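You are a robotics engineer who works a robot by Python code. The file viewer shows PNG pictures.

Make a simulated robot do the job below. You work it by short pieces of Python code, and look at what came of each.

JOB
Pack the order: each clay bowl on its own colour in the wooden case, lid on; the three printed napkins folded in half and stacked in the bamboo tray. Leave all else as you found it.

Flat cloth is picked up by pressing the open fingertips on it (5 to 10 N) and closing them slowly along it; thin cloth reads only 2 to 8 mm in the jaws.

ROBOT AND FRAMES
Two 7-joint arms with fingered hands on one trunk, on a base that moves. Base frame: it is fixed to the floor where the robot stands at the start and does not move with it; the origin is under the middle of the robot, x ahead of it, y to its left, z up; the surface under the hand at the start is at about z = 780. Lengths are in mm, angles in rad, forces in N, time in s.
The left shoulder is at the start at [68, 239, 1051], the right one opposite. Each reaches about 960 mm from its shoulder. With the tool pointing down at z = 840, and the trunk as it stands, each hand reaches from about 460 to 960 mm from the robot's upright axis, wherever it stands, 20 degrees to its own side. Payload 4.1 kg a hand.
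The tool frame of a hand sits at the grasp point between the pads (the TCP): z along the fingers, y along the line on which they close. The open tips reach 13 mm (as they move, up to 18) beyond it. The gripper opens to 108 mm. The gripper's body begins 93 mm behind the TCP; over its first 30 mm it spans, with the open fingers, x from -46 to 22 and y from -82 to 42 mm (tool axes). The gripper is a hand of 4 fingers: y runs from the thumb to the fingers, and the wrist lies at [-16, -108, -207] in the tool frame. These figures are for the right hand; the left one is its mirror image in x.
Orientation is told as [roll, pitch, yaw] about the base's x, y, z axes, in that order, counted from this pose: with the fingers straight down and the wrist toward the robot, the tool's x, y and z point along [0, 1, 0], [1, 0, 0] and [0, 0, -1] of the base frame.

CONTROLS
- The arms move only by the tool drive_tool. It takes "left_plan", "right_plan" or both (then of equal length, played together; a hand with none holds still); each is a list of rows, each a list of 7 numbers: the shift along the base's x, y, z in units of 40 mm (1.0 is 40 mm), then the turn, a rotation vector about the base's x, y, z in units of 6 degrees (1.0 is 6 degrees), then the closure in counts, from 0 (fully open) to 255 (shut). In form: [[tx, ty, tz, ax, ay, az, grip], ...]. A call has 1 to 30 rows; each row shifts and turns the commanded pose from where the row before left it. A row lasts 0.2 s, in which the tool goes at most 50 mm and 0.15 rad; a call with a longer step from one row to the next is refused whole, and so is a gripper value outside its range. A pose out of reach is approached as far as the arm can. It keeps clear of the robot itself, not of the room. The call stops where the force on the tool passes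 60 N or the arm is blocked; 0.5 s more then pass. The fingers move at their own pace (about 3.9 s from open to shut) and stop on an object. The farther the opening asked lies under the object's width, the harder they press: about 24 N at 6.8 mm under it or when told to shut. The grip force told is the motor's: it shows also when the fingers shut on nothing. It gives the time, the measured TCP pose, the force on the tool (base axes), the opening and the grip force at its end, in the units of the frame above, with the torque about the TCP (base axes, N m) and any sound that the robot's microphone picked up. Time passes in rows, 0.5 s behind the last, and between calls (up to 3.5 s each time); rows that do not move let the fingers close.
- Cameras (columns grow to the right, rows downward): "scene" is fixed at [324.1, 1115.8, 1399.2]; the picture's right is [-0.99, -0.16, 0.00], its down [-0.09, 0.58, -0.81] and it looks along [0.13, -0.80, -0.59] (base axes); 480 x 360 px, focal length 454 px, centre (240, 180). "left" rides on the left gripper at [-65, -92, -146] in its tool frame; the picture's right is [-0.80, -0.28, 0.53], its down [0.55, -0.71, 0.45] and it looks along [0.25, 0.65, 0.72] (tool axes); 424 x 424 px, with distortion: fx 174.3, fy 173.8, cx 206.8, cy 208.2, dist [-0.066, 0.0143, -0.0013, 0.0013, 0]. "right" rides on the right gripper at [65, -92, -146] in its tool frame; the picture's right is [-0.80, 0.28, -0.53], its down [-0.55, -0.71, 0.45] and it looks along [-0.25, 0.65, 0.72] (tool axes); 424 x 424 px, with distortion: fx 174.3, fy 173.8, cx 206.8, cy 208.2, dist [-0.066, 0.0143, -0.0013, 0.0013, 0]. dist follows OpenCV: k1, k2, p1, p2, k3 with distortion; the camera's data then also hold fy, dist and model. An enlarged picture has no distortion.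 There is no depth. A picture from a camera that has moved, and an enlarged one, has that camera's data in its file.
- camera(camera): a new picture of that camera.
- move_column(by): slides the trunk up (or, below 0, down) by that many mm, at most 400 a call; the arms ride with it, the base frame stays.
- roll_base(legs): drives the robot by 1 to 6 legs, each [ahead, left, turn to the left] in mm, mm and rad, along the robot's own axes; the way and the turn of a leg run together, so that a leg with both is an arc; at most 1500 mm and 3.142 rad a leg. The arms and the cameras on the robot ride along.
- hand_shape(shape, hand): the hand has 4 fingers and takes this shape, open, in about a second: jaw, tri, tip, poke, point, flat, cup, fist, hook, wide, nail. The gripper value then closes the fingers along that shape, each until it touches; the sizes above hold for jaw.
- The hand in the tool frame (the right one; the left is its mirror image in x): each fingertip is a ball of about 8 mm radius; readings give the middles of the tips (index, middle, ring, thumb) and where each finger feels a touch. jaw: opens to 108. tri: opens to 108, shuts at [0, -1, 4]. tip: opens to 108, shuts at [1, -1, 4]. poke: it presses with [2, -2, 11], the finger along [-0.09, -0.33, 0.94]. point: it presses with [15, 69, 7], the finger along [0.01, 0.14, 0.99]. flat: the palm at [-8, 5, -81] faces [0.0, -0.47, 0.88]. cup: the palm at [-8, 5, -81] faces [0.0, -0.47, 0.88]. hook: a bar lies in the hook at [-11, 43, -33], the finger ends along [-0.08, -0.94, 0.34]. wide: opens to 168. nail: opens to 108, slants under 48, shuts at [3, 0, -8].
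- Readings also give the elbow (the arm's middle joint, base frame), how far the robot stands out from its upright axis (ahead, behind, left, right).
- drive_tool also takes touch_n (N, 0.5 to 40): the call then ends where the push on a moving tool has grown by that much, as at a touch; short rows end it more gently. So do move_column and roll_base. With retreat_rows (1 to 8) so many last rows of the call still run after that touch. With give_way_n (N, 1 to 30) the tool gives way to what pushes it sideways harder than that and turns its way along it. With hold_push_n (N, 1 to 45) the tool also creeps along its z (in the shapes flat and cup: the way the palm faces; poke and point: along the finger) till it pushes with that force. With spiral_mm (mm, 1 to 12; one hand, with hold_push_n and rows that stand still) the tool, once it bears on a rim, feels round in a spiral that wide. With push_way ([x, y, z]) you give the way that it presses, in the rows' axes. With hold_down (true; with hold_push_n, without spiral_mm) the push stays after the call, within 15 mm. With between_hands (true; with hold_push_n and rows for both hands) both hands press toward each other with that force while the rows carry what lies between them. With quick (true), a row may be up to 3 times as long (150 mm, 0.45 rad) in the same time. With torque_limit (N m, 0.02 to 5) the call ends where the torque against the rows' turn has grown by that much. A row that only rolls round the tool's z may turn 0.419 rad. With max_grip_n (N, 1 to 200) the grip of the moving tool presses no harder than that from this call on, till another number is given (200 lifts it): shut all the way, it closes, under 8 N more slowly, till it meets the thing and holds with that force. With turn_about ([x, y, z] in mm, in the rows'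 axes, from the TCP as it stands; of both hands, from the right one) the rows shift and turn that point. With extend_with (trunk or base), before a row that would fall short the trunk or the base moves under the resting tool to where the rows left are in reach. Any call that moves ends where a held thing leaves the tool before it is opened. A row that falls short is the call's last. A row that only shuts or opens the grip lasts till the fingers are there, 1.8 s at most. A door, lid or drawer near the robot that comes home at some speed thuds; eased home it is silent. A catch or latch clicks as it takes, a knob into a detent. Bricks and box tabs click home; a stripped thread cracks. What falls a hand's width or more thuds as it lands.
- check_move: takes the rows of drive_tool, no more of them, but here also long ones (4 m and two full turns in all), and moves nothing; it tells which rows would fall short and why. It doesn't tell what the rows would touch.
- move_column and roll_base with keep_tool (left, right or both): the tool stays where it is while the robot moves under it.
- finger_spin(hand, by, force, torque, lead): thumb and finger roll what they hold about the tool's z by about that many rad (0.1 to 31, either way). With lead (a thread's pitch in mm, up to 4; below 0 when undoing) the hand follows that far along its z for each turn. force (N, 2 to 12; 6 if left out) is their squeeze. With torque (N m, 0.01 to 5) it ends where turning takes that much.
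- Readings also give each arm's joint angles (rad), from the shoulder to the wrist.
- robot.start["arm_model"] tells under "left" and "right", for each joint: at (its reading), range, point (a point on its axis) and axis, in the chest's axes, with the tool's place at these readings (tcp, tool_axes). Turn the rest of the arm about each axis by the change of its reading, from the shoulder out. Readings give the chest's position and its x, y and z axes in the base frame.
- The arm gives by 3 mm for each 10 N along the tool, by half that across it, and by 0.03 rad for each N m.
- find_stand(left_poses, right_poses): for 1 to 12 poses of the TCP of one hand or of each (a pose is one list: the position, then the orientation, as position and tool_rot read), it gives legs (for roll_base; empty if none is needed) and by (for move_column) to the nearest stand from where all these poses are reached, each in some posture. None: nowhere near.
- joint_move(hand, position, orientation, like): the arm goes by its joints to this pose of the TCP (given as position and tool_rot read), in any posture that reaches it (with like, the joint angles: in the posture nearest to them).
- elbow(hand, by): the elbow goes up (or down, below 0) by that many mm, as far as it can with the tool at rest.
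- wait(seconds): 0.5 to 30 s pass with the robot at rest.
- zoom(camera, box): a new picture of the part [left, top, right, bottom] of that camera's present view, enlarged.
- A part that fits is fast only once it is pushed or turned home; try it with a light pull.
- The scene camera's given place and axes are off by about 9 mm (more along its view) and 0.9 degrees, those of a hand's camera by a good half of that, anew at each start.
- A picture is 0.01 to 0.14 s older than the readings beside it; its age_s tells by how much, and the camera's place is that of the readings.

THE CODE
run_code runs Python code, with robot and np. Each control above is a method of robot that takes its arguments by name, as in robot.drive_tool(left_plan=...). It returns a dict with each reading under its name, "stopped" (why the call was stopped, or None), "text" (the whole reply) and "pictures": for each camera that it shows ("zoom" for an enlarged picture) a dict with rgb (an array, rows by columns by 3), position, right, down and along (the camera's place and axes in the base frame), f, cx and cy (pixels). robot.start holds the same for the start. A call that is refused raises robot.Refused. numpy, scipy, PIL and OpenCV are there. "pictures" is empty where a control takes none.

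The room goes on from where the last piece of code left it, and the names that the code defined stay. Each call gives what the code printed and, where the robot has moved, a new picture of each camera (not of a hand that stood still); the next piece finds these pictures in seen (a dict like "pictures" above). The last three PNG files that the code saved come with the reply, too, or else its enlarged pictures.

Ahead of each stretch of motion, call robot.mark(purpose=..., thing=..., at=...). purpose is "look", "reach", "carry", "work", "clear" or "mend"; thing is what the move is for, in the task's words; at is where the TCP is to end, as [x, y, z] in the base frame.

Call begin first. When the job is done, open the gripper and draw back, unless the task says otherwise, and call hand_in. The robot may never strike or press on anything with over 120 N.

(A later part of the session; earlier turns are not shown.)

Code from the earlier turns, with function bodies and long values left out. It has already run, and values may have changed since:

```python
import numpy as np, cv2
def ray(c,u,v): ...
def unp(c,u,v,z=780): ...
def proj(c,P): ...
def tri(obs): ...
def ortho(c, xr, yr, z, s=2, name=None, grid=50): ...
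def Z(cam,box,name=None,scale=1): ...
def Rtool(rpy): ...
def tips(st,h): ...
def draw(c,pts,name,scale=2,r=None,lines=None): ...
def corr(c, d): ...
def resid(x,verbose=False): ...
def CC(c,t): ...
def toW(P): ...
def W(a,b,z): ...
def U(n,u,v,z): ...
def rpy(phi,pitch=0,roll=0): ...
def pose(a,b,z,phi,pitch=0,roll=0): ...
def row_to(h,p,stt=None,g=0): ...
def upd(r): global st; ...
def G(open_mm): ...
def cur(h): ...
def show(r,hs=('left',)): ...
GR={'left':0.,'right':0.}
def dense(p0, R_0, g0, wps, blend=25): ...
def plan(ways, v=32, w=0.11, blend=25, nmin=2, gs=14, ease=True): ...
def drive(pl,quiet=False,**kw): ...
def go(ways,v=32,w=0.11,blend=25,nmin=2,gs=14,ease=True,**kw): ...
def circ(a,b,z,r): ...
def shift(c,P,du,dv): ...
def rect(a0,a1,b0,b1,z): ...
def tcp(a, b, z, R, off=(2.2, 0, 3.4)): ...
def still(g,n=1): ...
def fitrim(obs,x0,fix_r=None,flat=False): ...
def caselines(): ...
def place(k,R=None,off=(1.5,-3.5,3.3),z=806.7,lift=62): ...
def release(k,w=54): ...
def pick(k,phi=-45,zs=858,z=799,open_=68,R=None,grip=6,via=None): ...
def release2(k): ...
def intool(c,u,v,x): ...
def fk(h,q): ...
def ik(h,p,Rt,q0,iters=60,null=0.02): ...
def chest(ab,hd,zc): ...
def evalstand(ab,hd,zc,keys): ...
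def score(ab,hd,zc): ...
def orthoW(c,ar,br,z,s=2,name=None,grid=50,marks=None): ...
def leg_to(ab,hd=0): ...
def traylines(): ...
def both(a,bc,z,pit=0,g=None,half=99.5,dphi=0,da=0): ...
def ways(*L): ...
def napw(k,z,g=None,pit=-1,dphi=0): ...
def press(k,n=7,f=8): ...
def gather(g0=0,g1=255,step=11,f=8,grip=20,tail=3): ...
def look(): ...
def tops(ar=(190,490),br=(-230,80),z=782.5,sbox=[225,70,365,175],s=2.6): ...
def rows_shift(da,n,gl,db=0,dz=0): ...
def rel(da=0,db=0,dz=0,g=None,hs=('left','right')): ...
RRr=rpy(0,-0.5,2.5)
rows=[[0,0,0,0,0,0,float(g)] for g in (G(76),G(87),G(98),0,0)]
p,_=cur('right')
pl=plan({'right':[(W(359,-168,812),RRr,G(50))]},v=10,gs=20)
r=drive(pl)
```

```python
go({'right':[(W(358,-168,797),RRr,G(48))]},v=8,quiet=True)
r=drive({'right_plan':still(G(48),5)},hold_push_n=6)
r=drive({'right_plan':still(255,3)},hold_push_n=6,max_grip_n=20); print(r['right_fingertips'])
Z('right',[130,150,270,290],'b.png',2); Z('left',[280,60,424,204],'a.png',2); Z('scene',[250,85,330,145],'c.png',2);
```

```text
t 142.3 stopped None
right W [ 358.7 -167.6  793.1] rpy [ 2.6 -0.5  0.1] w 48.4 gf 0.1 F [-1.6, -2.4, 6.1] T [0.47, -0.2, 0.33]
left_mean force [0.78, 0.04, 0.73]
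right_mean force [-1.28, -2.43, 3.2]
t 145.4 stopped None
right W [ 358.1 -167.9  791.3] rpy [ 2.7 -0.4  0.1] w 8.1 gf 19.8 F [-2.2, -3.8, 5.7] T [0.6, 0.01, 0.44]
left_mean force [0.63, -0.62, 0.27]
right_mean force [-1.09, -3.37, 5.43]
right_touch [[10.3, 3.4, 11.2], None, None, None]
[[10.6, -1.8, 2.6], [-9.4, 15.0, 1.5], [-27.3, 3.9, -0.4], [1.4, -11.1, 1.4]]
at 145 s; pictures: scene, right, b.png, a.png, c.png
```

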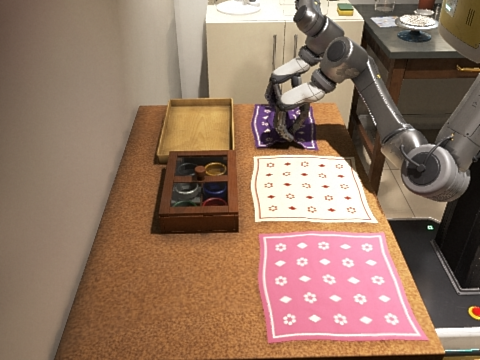

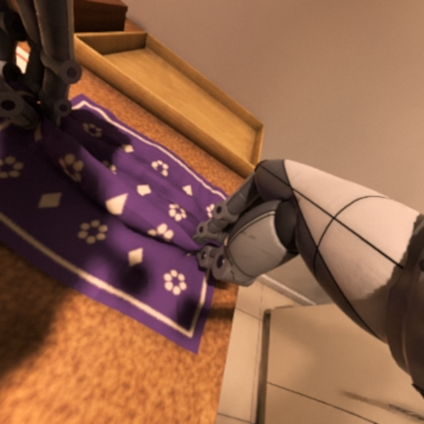

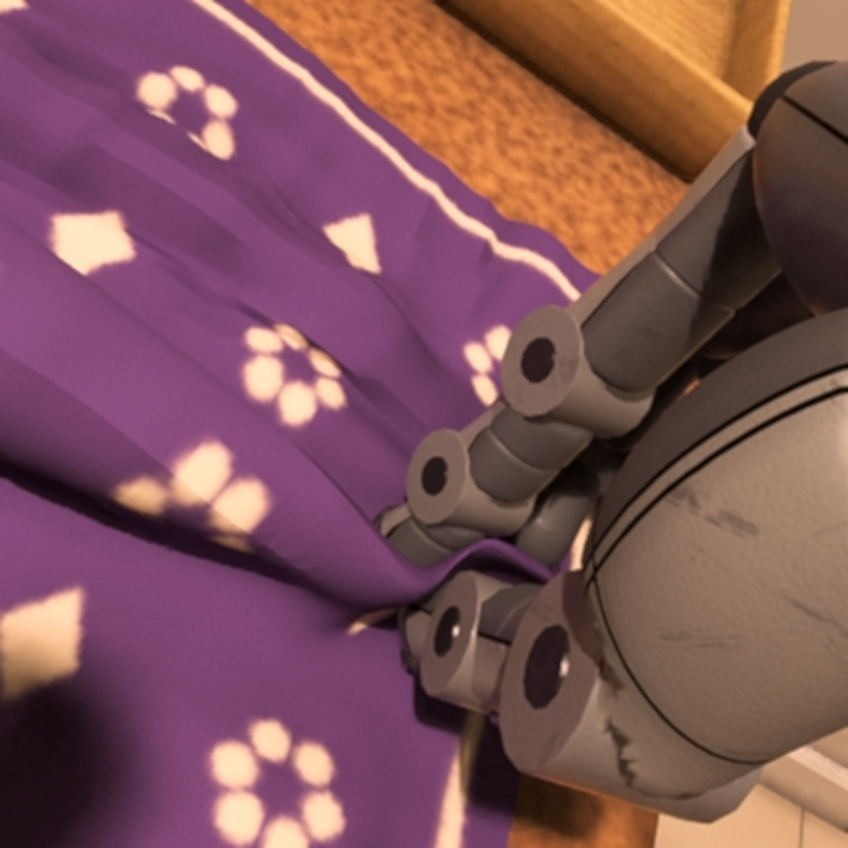

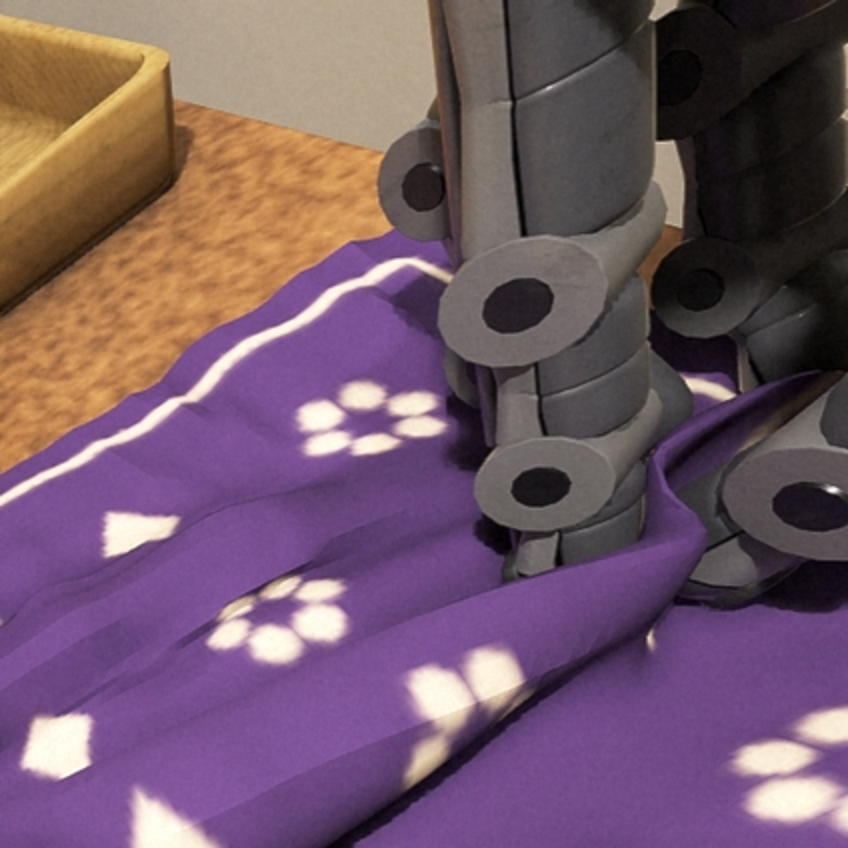

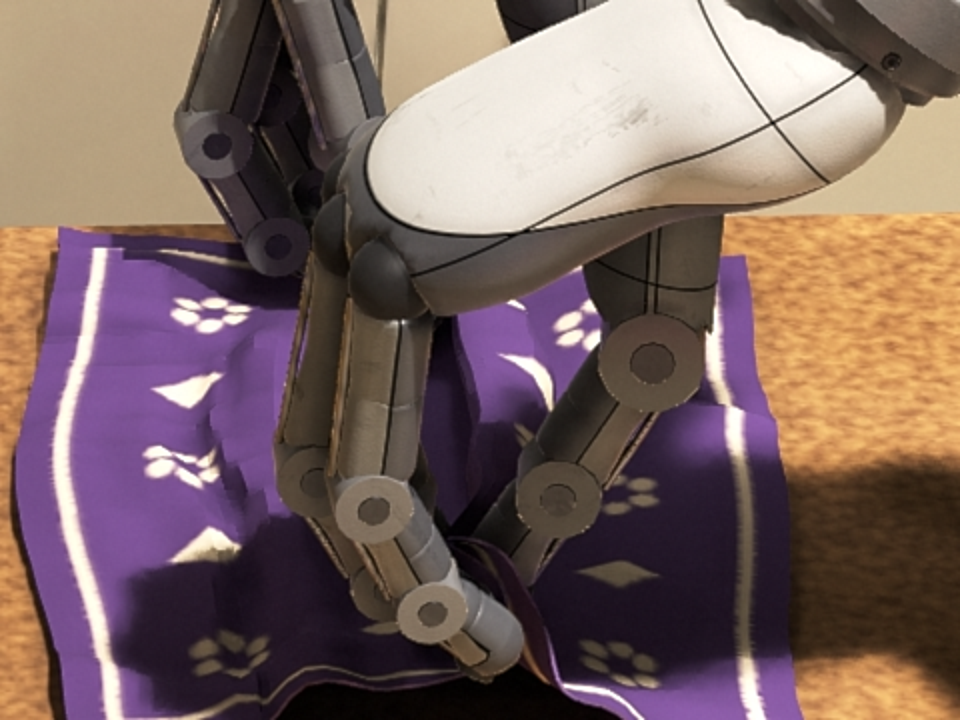

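```python
robot.mark(purpose='carry',thing='purple printed napkin',at=list(W(640,46,806)))
GR['left']=GR['right']=255
def two(a,bc,z,pit=0,g=255,half=94,da=0,dz=0,roll=2.5):
    return {'left':(W(a+da,bc+half,z+dz),rpy(0,pit,-roll),g),'right':(W(a-da,bc-half,z-dz),rpy(0,pit,roll),g)}
w1={'left':(W(360,19,825),rpy(0,0,-1),255),'right':(W(359,-168,822),RRr,255)}
r=go(ways(w1,two(365,-73,865),two(395,-66,900)),v=12,blend=15)
print(r['left_fingertips'],r['right_fingertips'],r['left_elbow'])
cs=CC(Z('scene',[215,60,355,165]),'scene'); draw(cs,None,'a.png')
Z('right',[0,100,300,400],'b.png',2);Z('left',[124,100,424,400],'c.png',2);
```

```text
t 148.5 stopped None
left W [395.5  27.7 900.3] rpy [-2.4  0.1 -0.3] w 3.4 gf 19.8 F [0.3, 0.4, 0.4] T [-0.14, 0.04, -0.06]
right W [ 395.  -159.8  898.8] rpy [2.2 0.1 0.1] w 4.3 gf 20.3 F [0.5, -4.1, -0.7] T [0.73, 0.15, 0.43]
[[-10.1, 11.0, 5.8], [10.2, 9.5, 2.9], [27.1, 3.8, 0.4], [-2.0, -0.8, -0.1]] [[12.9, -0.4, 3.8], [-10.1, 12.3, 2.0], [-27.6, 1.2, -0.3], [0.4, -9.1, 1.1]] [103.0, 329.0, 916.0]
at 149 s; pictures: scene, right, left, a.png, b.png, c.png
```

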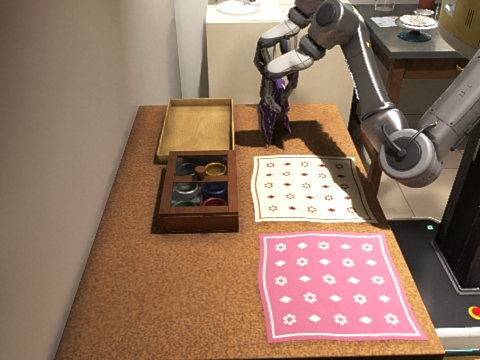

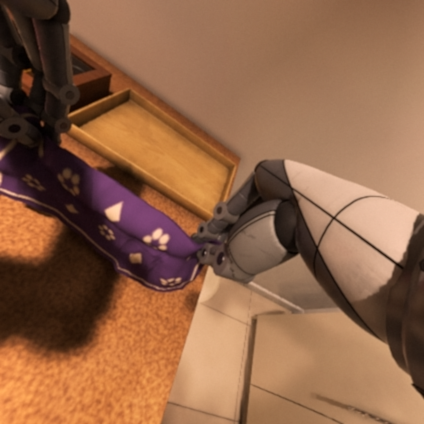

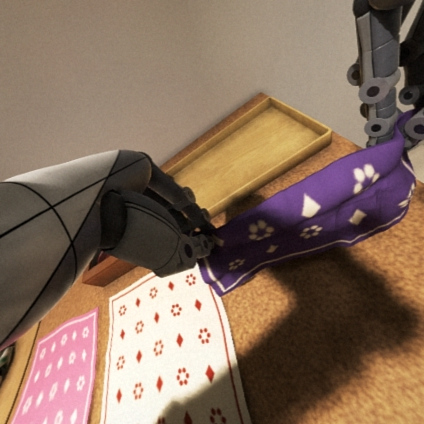

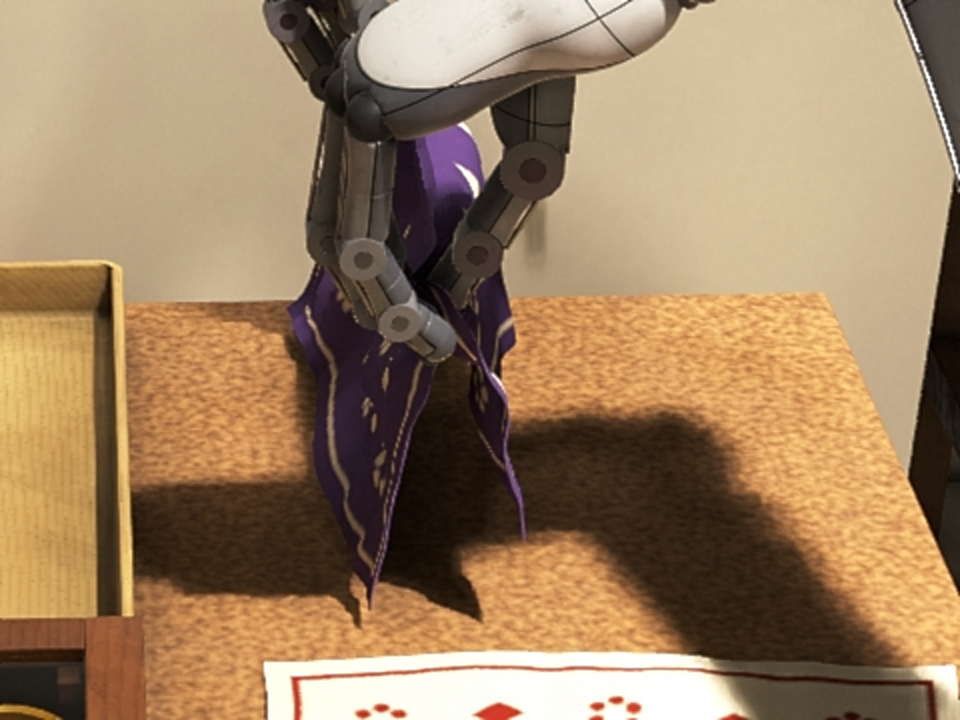

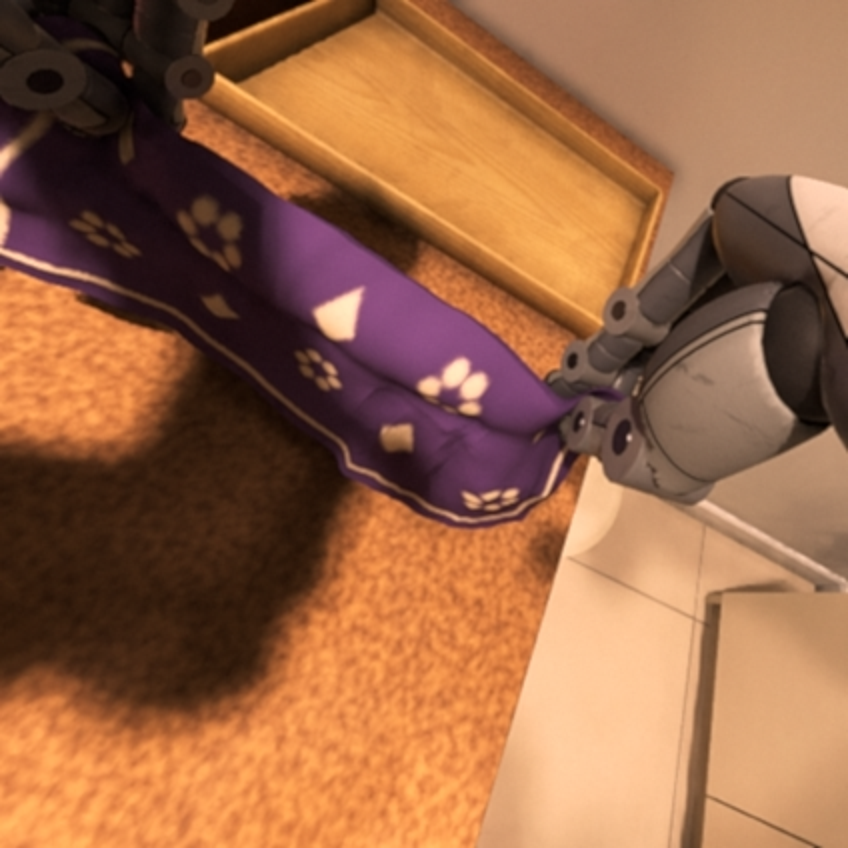

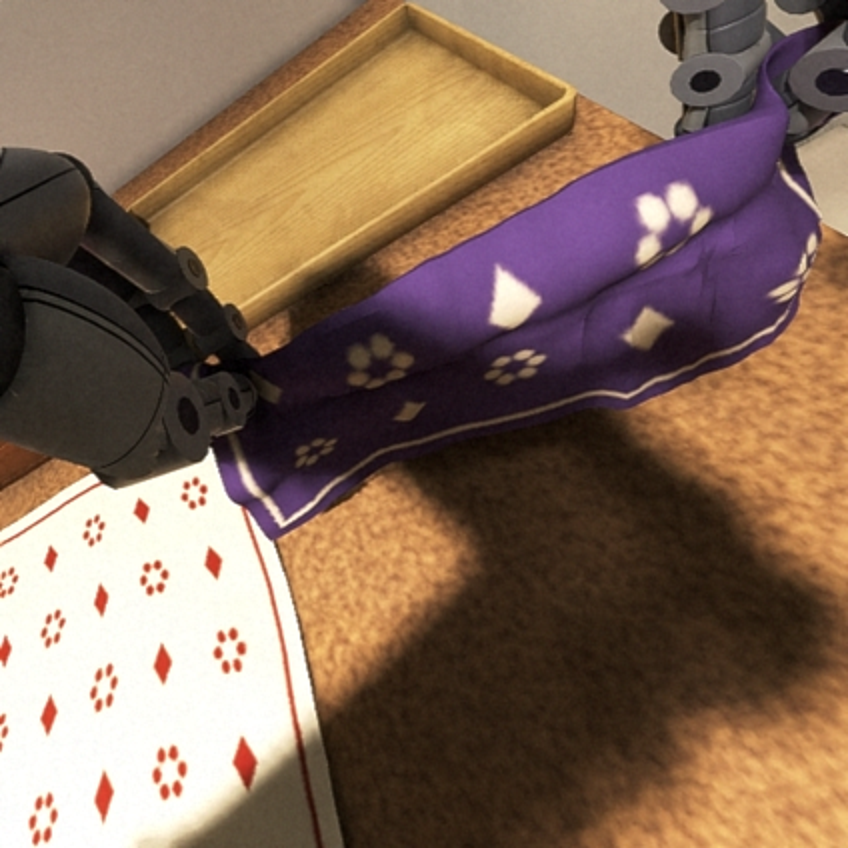

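```python
cl=CC(Z('left',[124,100,424,400]),'left'); cr=CC(Z('right',[0,100,300,400]),'right')
def T3(*obs):
    P,res=tri([(c,u/2,v/2) for c,u,v in obs]); return toW(P).round(1),np.round(res,1)
print('near-left corner',T3((cs,525,540),(cl,275,540)))
print('row4 diamond',T3((cl,513,300),(cr,342,316)),'row5 flower',T3((cl,515,366),(cr,318,370)),'row4 fl r',T3((cl,668,228),(cr,456,388)),'row4 fl l',T3((cl,380,363),(cr,212,232)))
print('row5 fl right',T3((cl,800,272),(cr,490,501)))
def atb(c,u,v,b):
    o=toW(c['position']);d=toW(ray(c,u/2,v/2));return (o+d*(b-o[1])/d[1]).round(1)
print('far-left',[atb(cs,370,608,b) for b in (40,50,60)])
print('shadows',U(cs,480,620,781),U(cs,360,627,781))
print('right corners',[atb(cs,290,310,b) for b in (-190,-180)],[atb(cs,505,355,b) for b in (-190,-180)])
c4=CC(Z('scene',[240,85,310,155],'a.png',2),'scene')
```

```text
near-left corner (array([364.3,  59. , 821.7]), array([0.7, 0.7]))
row4 diamond (array([375.2, -69.4, 899.5]), array([1.1, 1.1])) row5 flower (array([373. , -66.5, 854. ]), array([0.6, 0.6])) row4 fl r (array([ 372.5, -111.8,  898.9]), array([1.6, 1.6])) row4 fl l (array([377.4, -26.8, 901.6]), array([1.1, 1.1]))
row5 fl right (array([ 359.7, -151.3,  849.5]), array([0.8, 0.8]))
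far-left [array([418.5,  40. , 782. ]), array([419.5,  50. , 788.2]), array([420.5,  60. , 794.5])]
shadows [377.9  47.9 781. ] [423.1  51.7 781. ]
right corners [array([ 435.7, -190. ,  791.2]), array([ 436.4, -180. ,  796.2])] [array([ 340.8, -190. ,  768.2]), array([ 342.2, -180. ,  773.3])]
at 149 s; pictures: a.png
```

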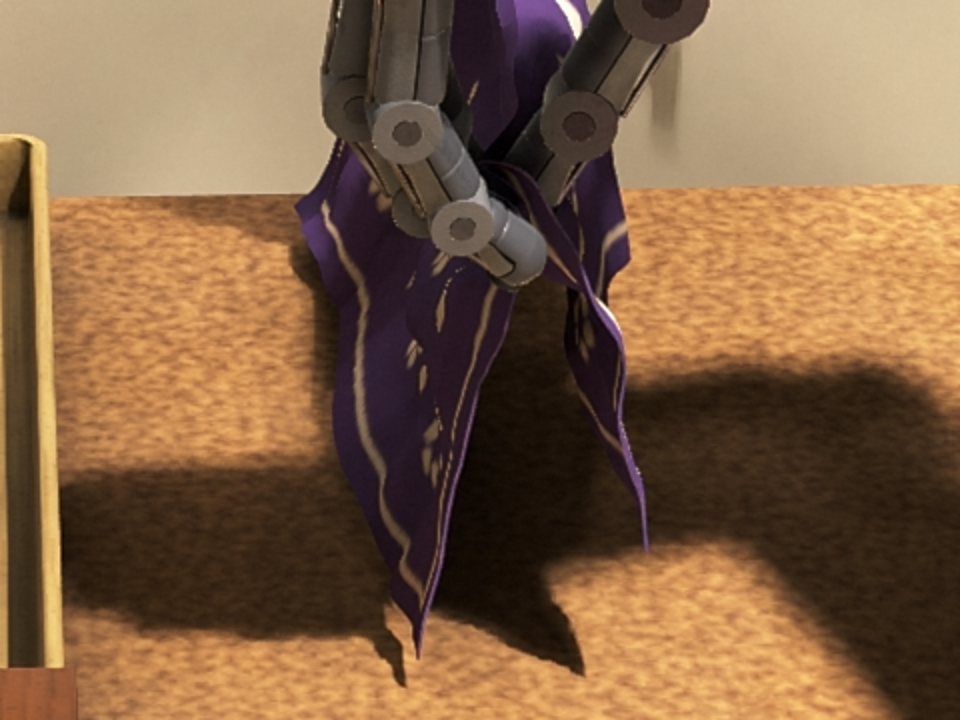

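```python
r=go(ways(two(450,-52,898),two(510,-48.5,892),two(560,-48.5,882),two(587,-48.5,880)),v=18,blend=20)
print(r['left_fingertips'],r['right_fingertips'],r['left_elbow'])
def look3(sb=[150,60,290,165]):
    global cs,cl,cr
    cs=CC(Z('scene',sb,'a.png',2),'scene')
    cr=CC(Z('right',[0,100,300,400],'b.png',2),'right');cl=CC(Z('left',[124,100,424,400],'c.png',2),'left')
look3()
```

```text
t 152.0 stopped None
left W [587.1  46.3 880.4] rpy [-2.9 -0.3  0.3] w 3.4 gf 19.5 F [-0.1, -0.3, 0.4] T [-0.01, 0.02, 0.05]
right W [ 587.2 -142.7  880.2] rpy [ 2.7 -0.2  0.1] w 4.3 gf 19.9 F [-1.1, 0.5, 0.6] T [-0.14, 0.14, 0.19]
[[-10.1, 11.0, 5.8], [10.2, 9.5, 2.9], [27.1, 3.8, 0.4], [-2.0, -0.8, -0.1]] [[12.9, -0.4, 3.8], [-10.1, 12.3, 2.0], [-27.6, 1.2, -0.3], [0.4, -9.1, 1.1]] [176.0, 324.0, 979.0]
at 153 s; pictures: scene, right, left, a.png, b.png, c.png
```

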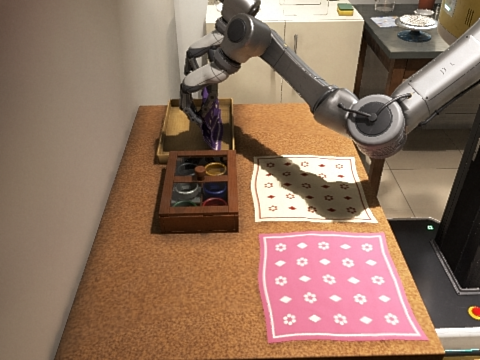

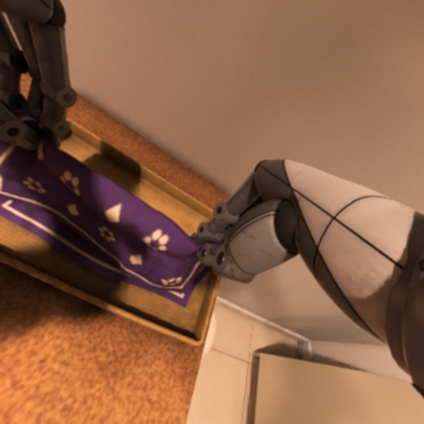

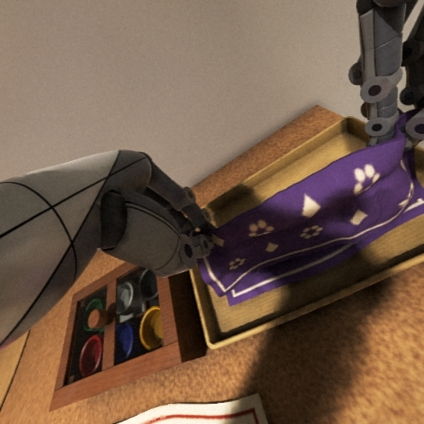

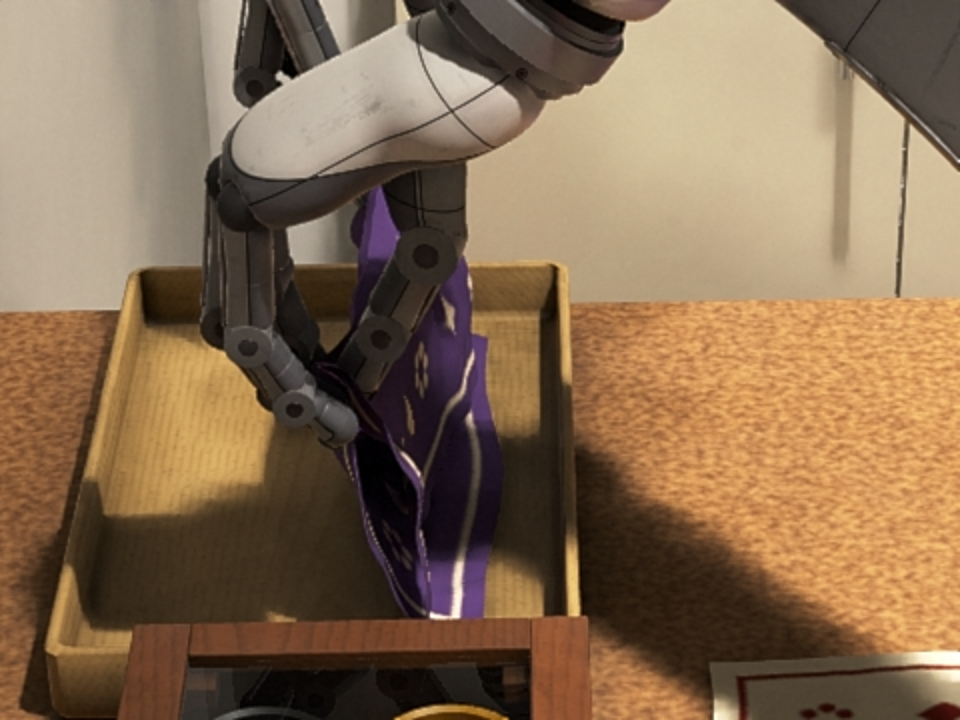

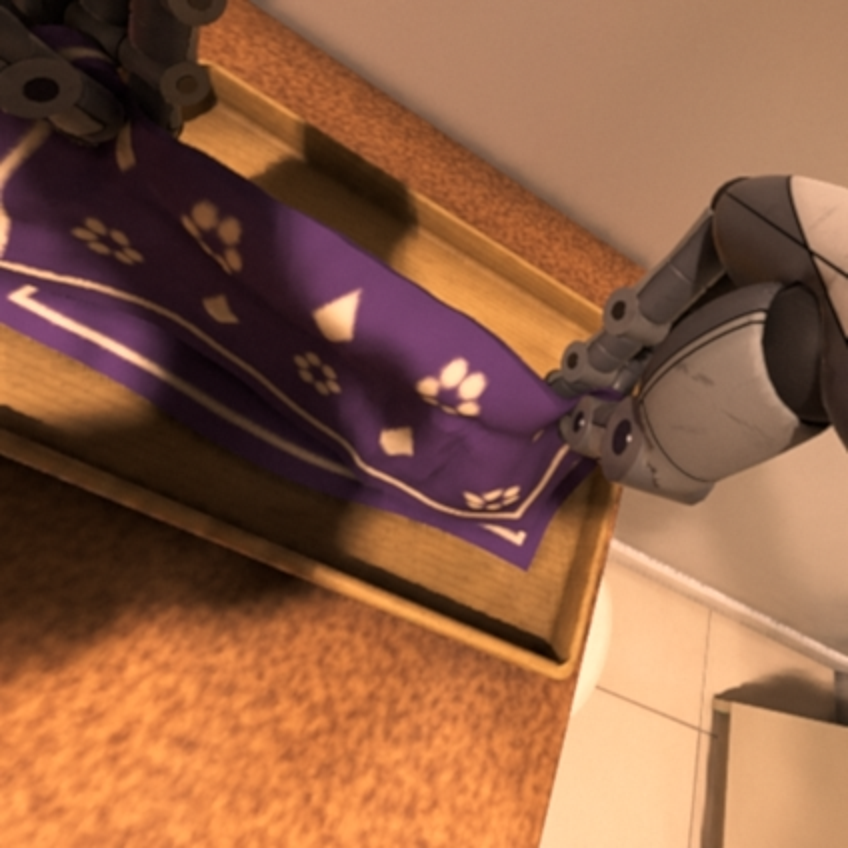

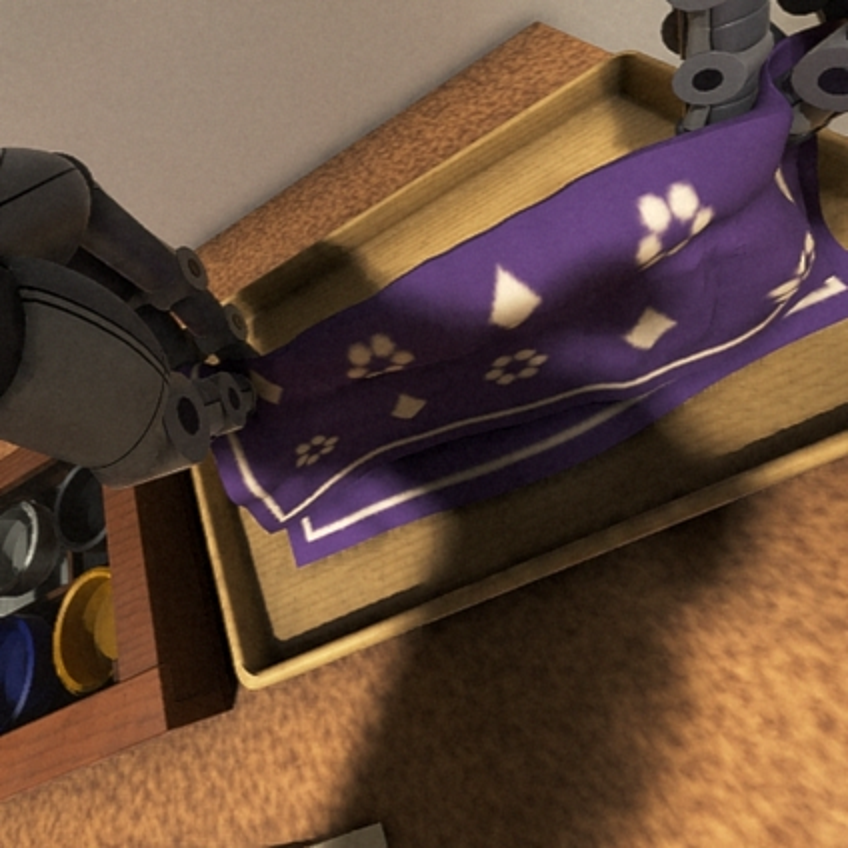

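```python
cs,cl,cr=CC(cs,'scene') if False else cs,cl,cr
print('bottom border corner L',T3((cl,309,538),(cr,12,298)),'R',T3((cl,840,287),(cr,521,543)))
print('bottom corners',U(cl,297,566,787),U(cr,527,571,787),'mid',U(cl,600,455,787),U(cr,250,462,787))
print('top corner L',T3((cl,273,532),(cs,432,620)))
print('top flowers',T3((cl,317,451),(cr,108,241)),T3((cl,516,366),(cr,317,373)),T3((cl,793,272),(cr,492,500)))
print('top border corner R',T3((cr,518,516),(cl,809,233)))
print('floor corner',T3((cl,622,92),(cs,146,320)))
```

```text
bottom border corner L (array([553.6,  65.3, 786.6]), array([0.1, 0.1])) R (array([ 556.9, -173.3,  774.7]), array([0.1, 0.1]))
bottom corners [544.8  75.6 787. ] [ 543.9 -176.8  787. ] mid [536.1 -61.2 787. ] [536.8 -43.1 787. ]
top corner L (array([560.1,  76.2, 801.5]), array([1., 1.]))
top flowers (array([570.7,  32.5, 837.6]), array([0.9, 0.9])) (array([565.8, -49.2, 833.5]), array([0.2, 0.2])) (array([ 555.4, -136.3,  825. ]), array([0.1, 0.1]))
top border corner R (array([ 559. , -149.2,  825.7]), array([4.7, 4.7]))
floor corner (array([ 691.2, -196. ,  786. ]), array([1., 1.]))
at 153 s; pictures: none, as the robot has not moved
```

```python
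robot.mark(purpose='work',thing='purple printed napkin',at=list(W(616,46,811)))
BC=-48.3
r=go(ways(two(570,BC,878,da=-2),two(569,BC,864,da=-2),two(585,BC,847,3,da=-1),two(602,BC,828,8),two(615,BC,811,12)),v=8,blend=8)
print(r['left_fingertips'],r['right_fingertips'],r['left_elbow'])
look3([150,80,270,170])
```

```text
t 156.2 stopped None
left W [615.1  45.5 810.9] rpy [-2.4 12.  -0. ] w 3.4 gf 20.6 F [1.2, 0.0, 0.1] T [-0.05, 0.09, 0.08]
right W [ 614.9 -141.4  809.9] rpy [ 2.5 12.1 -0.1] w 3.9 gf 20.4 F [-1.1, -0.9, -0.5] T [0.11, -0.14, 0.15]
[[-10.1, 11.0, 5.8], [10.2, 9.5, 2.9], [27.1, 3.8, 0.4], [-2.0, -0.8, -0.1]] [[12.9, -0.4, 3.8], [-10.1, 12.3, 2.0], [-27.6, 1.2, -0.3], [1.5, -7.7, 0.8]] [207.0, 286.0, 1001.0]
at 156 s; pictures: scene, right, left, a.png, b.png, c.png
```

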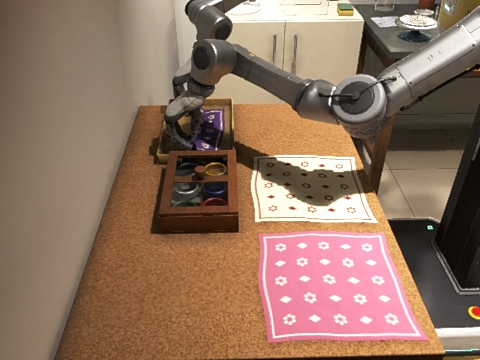

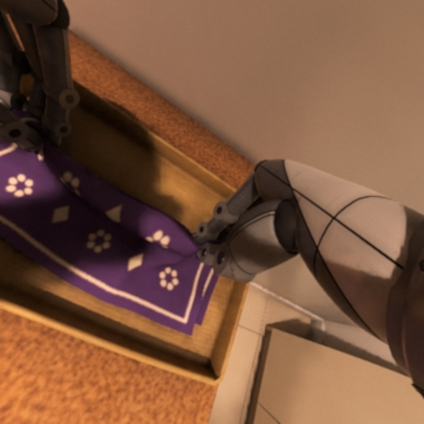

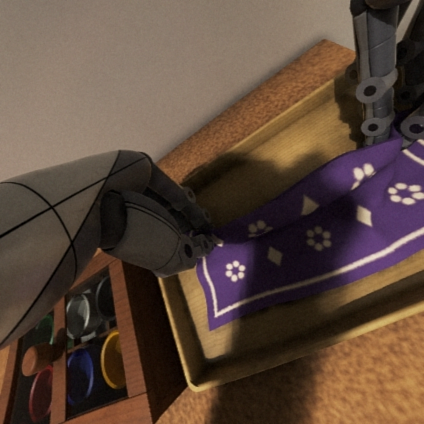

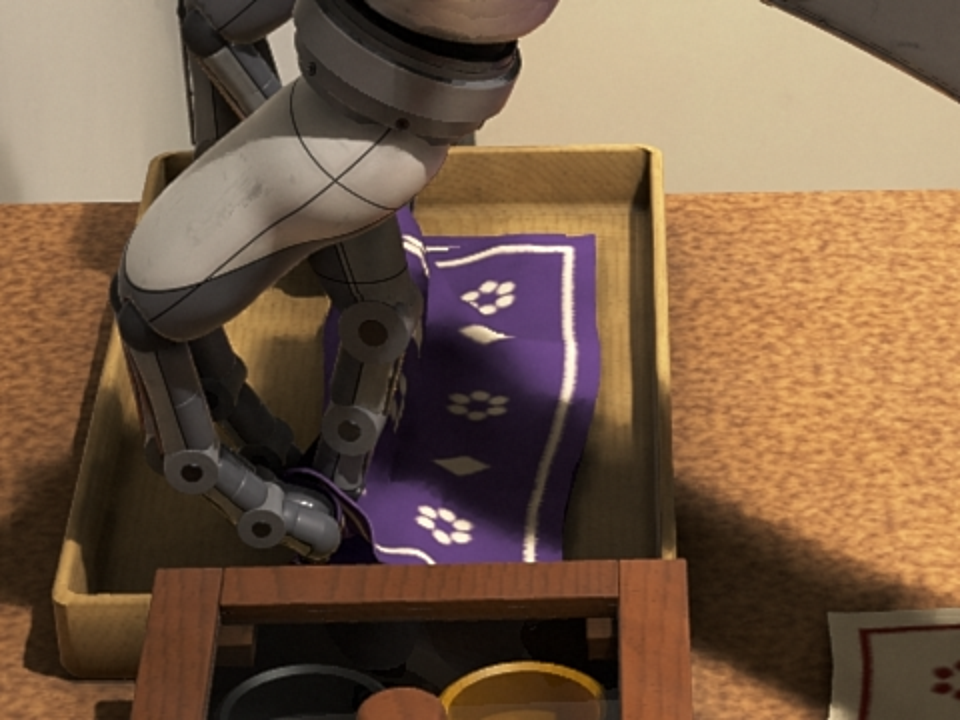

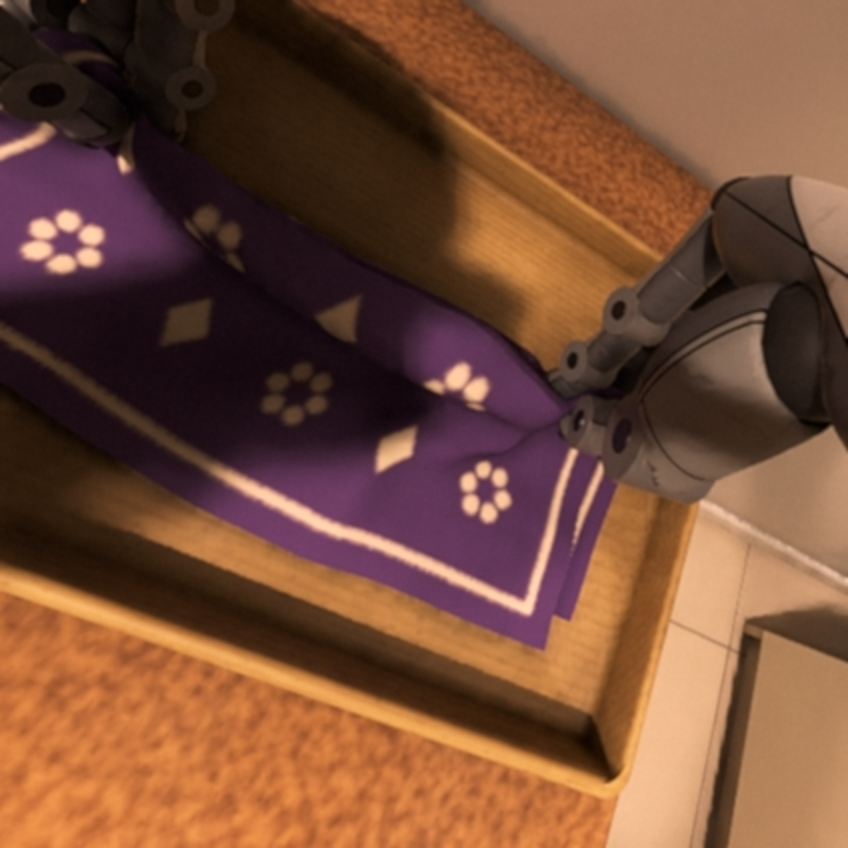

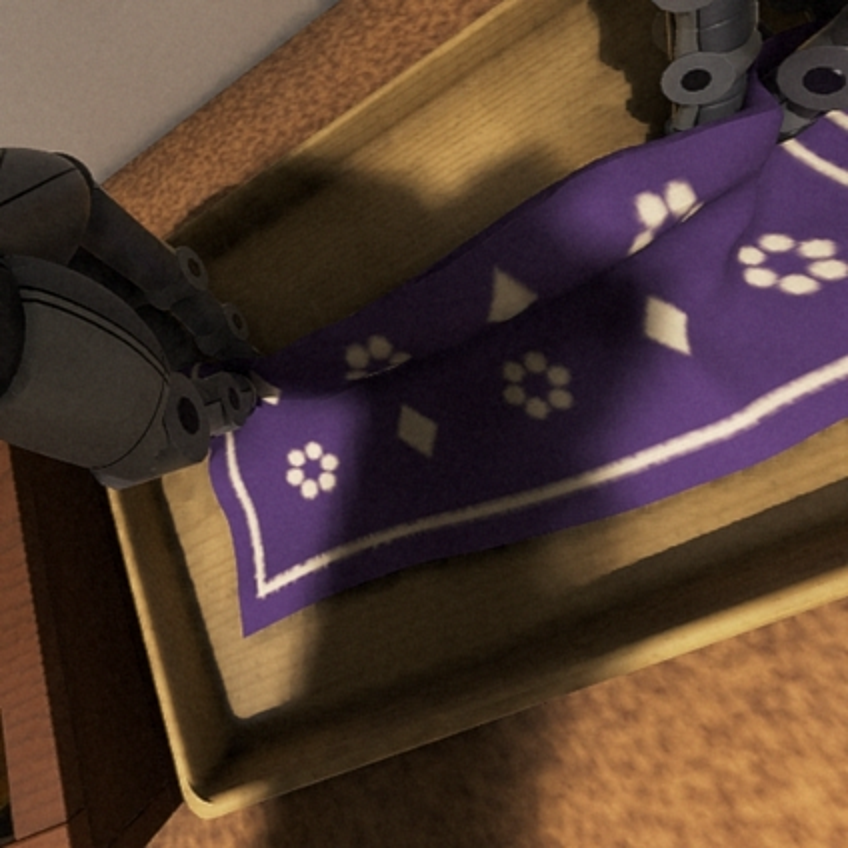

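```python
print('top',U(cl,243,637,789),U(cr,544,650,789),'bottom R',U(cr,569,620,787))
w1={'left':(W(616,BC+94,810),rpy(0,13,-2.5),255),'right':(W(623,BC-94,810),rpy(0,13,2.5),255)}
go(ways(w1),v=5,quiet=True)
robot.mark(purpose='clear',thing='purple printed napkin',at=list(W(640,46,880)))
r=drive({'left_plan':still(G(22)),'right_plan':still(G(22))})
r=go(ways(two(630,BC,818,12,G(32),da=-3),two(644,BC,836,9,G(38)),two(640,BC,875,3,G(50))),v=10,blend=8)
look3([150,80,270,170])
```

```text
top [542.5  82.  789. ] [ 534.6 -169.4  789. ] bottom R [ 545.8 -175.8  787. ]
t 159.4 stopped None
left W [615.2  45.  809.5] rpy [-2.3 12.9 -0. ] w 20.4 gf 0.0 F [0.9, 0.9, 0.8] T [-0.21, 0.11, 0.04]
right W [ 623.3 -142.8  809.6] rpy [ 2.5 12.7 -0.1] w 22.8 gf 0.1 F [-0.7, -1.6, -0.8] T [0.25, 0.05, 0.17]
left_mean force [0.69, 0.86, 0.56]
right_mean force [-0.84, -1.42, -0.71]
t 161.8 stopped None
left W [640.   46.2 875.4] rpy [-2.4  3.3 -0. ] w 48.2 gf 0.0 F [0.0, -0.1, 0.3] T [-0.02, -0.16, 0.01]
right W [ 640.  -142.1  875.3] rpy [ 2.5  3.3 -0.1] w 48.8 gf 0.1 F [-2.3, -0.8, 0.9] T [0.17, -0.07, 0.17]
at 162 s; pictures: scene, right, left, a.png, b.png, c.png
```

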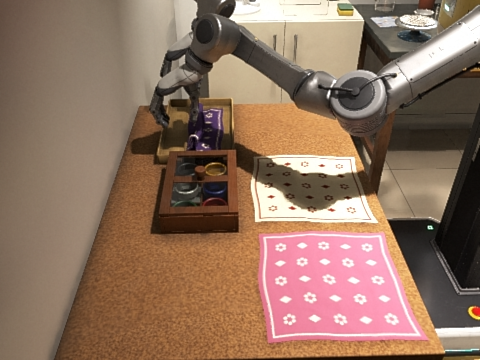

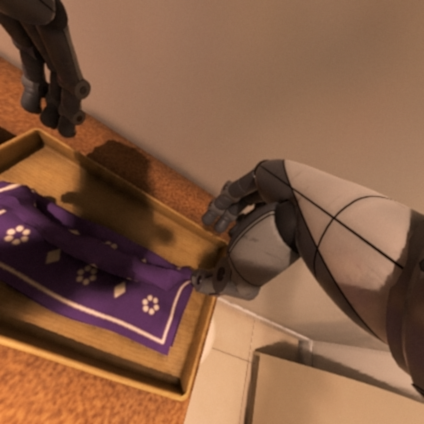

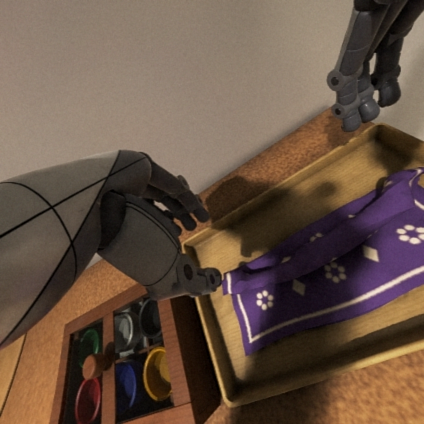

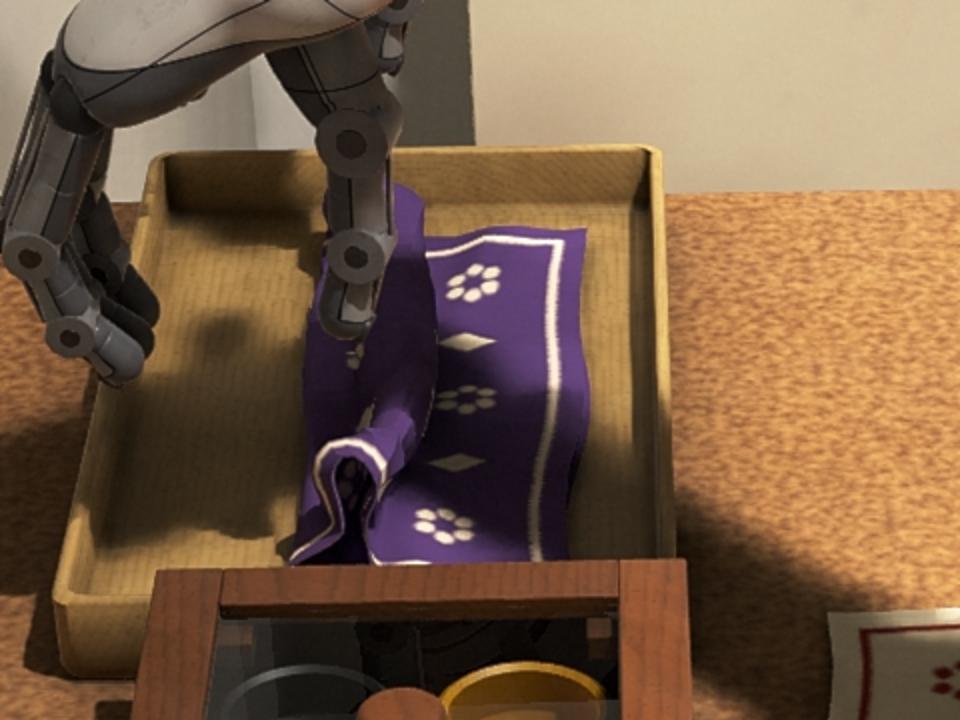

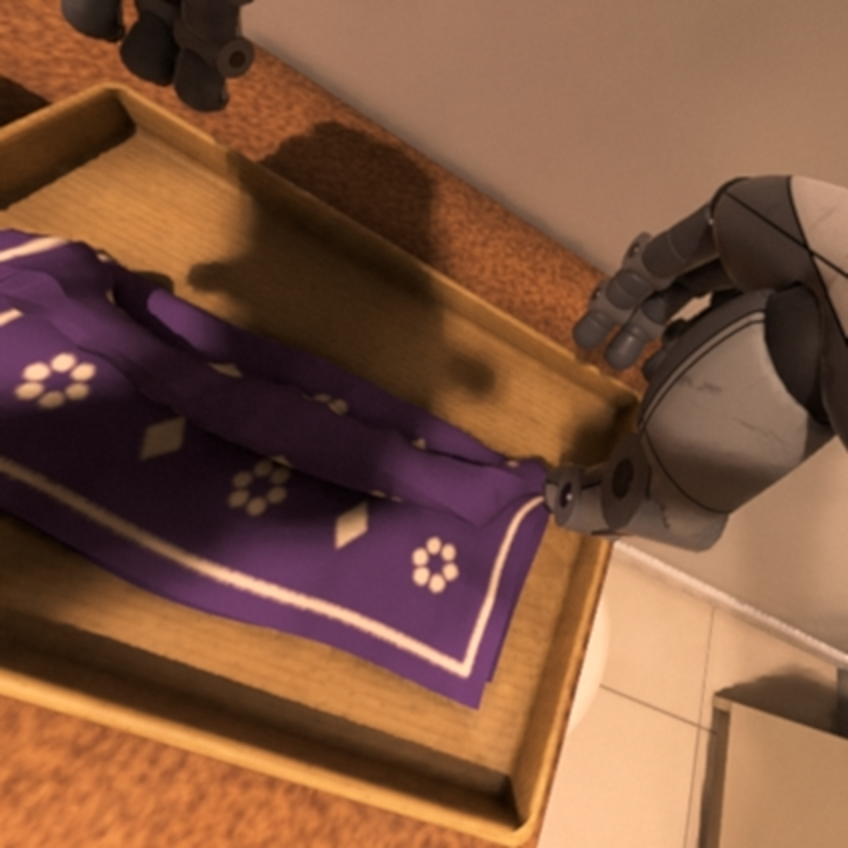

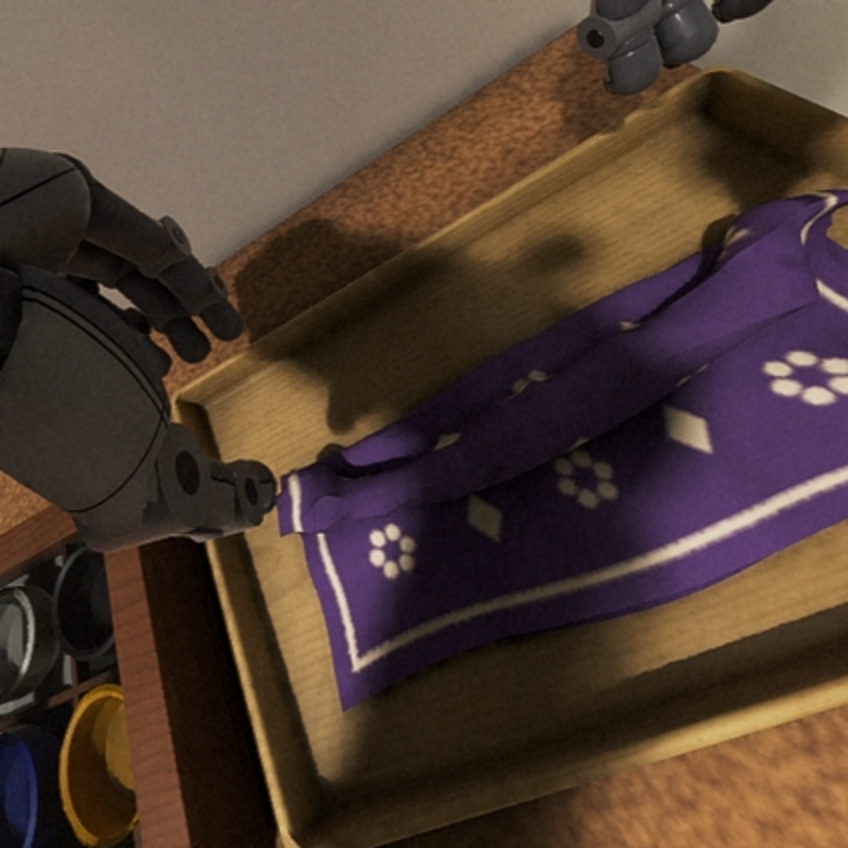

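```python
print([atb(cs,u,v,75) for u,v in [(352,437),(315,470),(388,475),(367,530),(342,520),(290,562)]])
print('mid near lip',T3((cl,582,441),(cr,283,461)),'mid far flower',T3((cl,531,381),(cr,328,403)),'row5',T3((cl,585,480),(cr,257,488)))
print('right end',[atb(cs,u,v,-172) for u,v in [(400,183),(424,215),(425,250),(325,215)]])
print('near lip mid',[atb(cs,438,350,b) for b in (-50,-80)])
tops((490,720),(-220,120),790,[150,80,270,170],s=2.6)
```

```text
[array([605.4,  75. , 846.8]), array([617.3,  75. , 835.4]), array([595.3,  75. , 833.3]), array([602.8,  75. , 813.8]), array([610.2,  75. , 817.5]), array([627.2,  75. , 802.6])]
mid near lip (array([587.5, -54.8, 803.3]), array([0.1, 0.1])) mid far flower (array([615., -55., 801.]), array([0.1, 0.1])) row5 (array([577.2, -50.4, 781.9]), array([0., 0.]))
right end [array([ 604.1, -172. ,  809.9]), array([ 596. , -172. ,  796.9]), array([ 596.3, -172. ,  782.7]), array([ 632.1, -172. ,  797.4])]
near lip mid [array([585.8, -50. , 807.7]), array([587.7, -80. , 791.3])]
at 162 s; pictures: a.png, b.png, c.png
```

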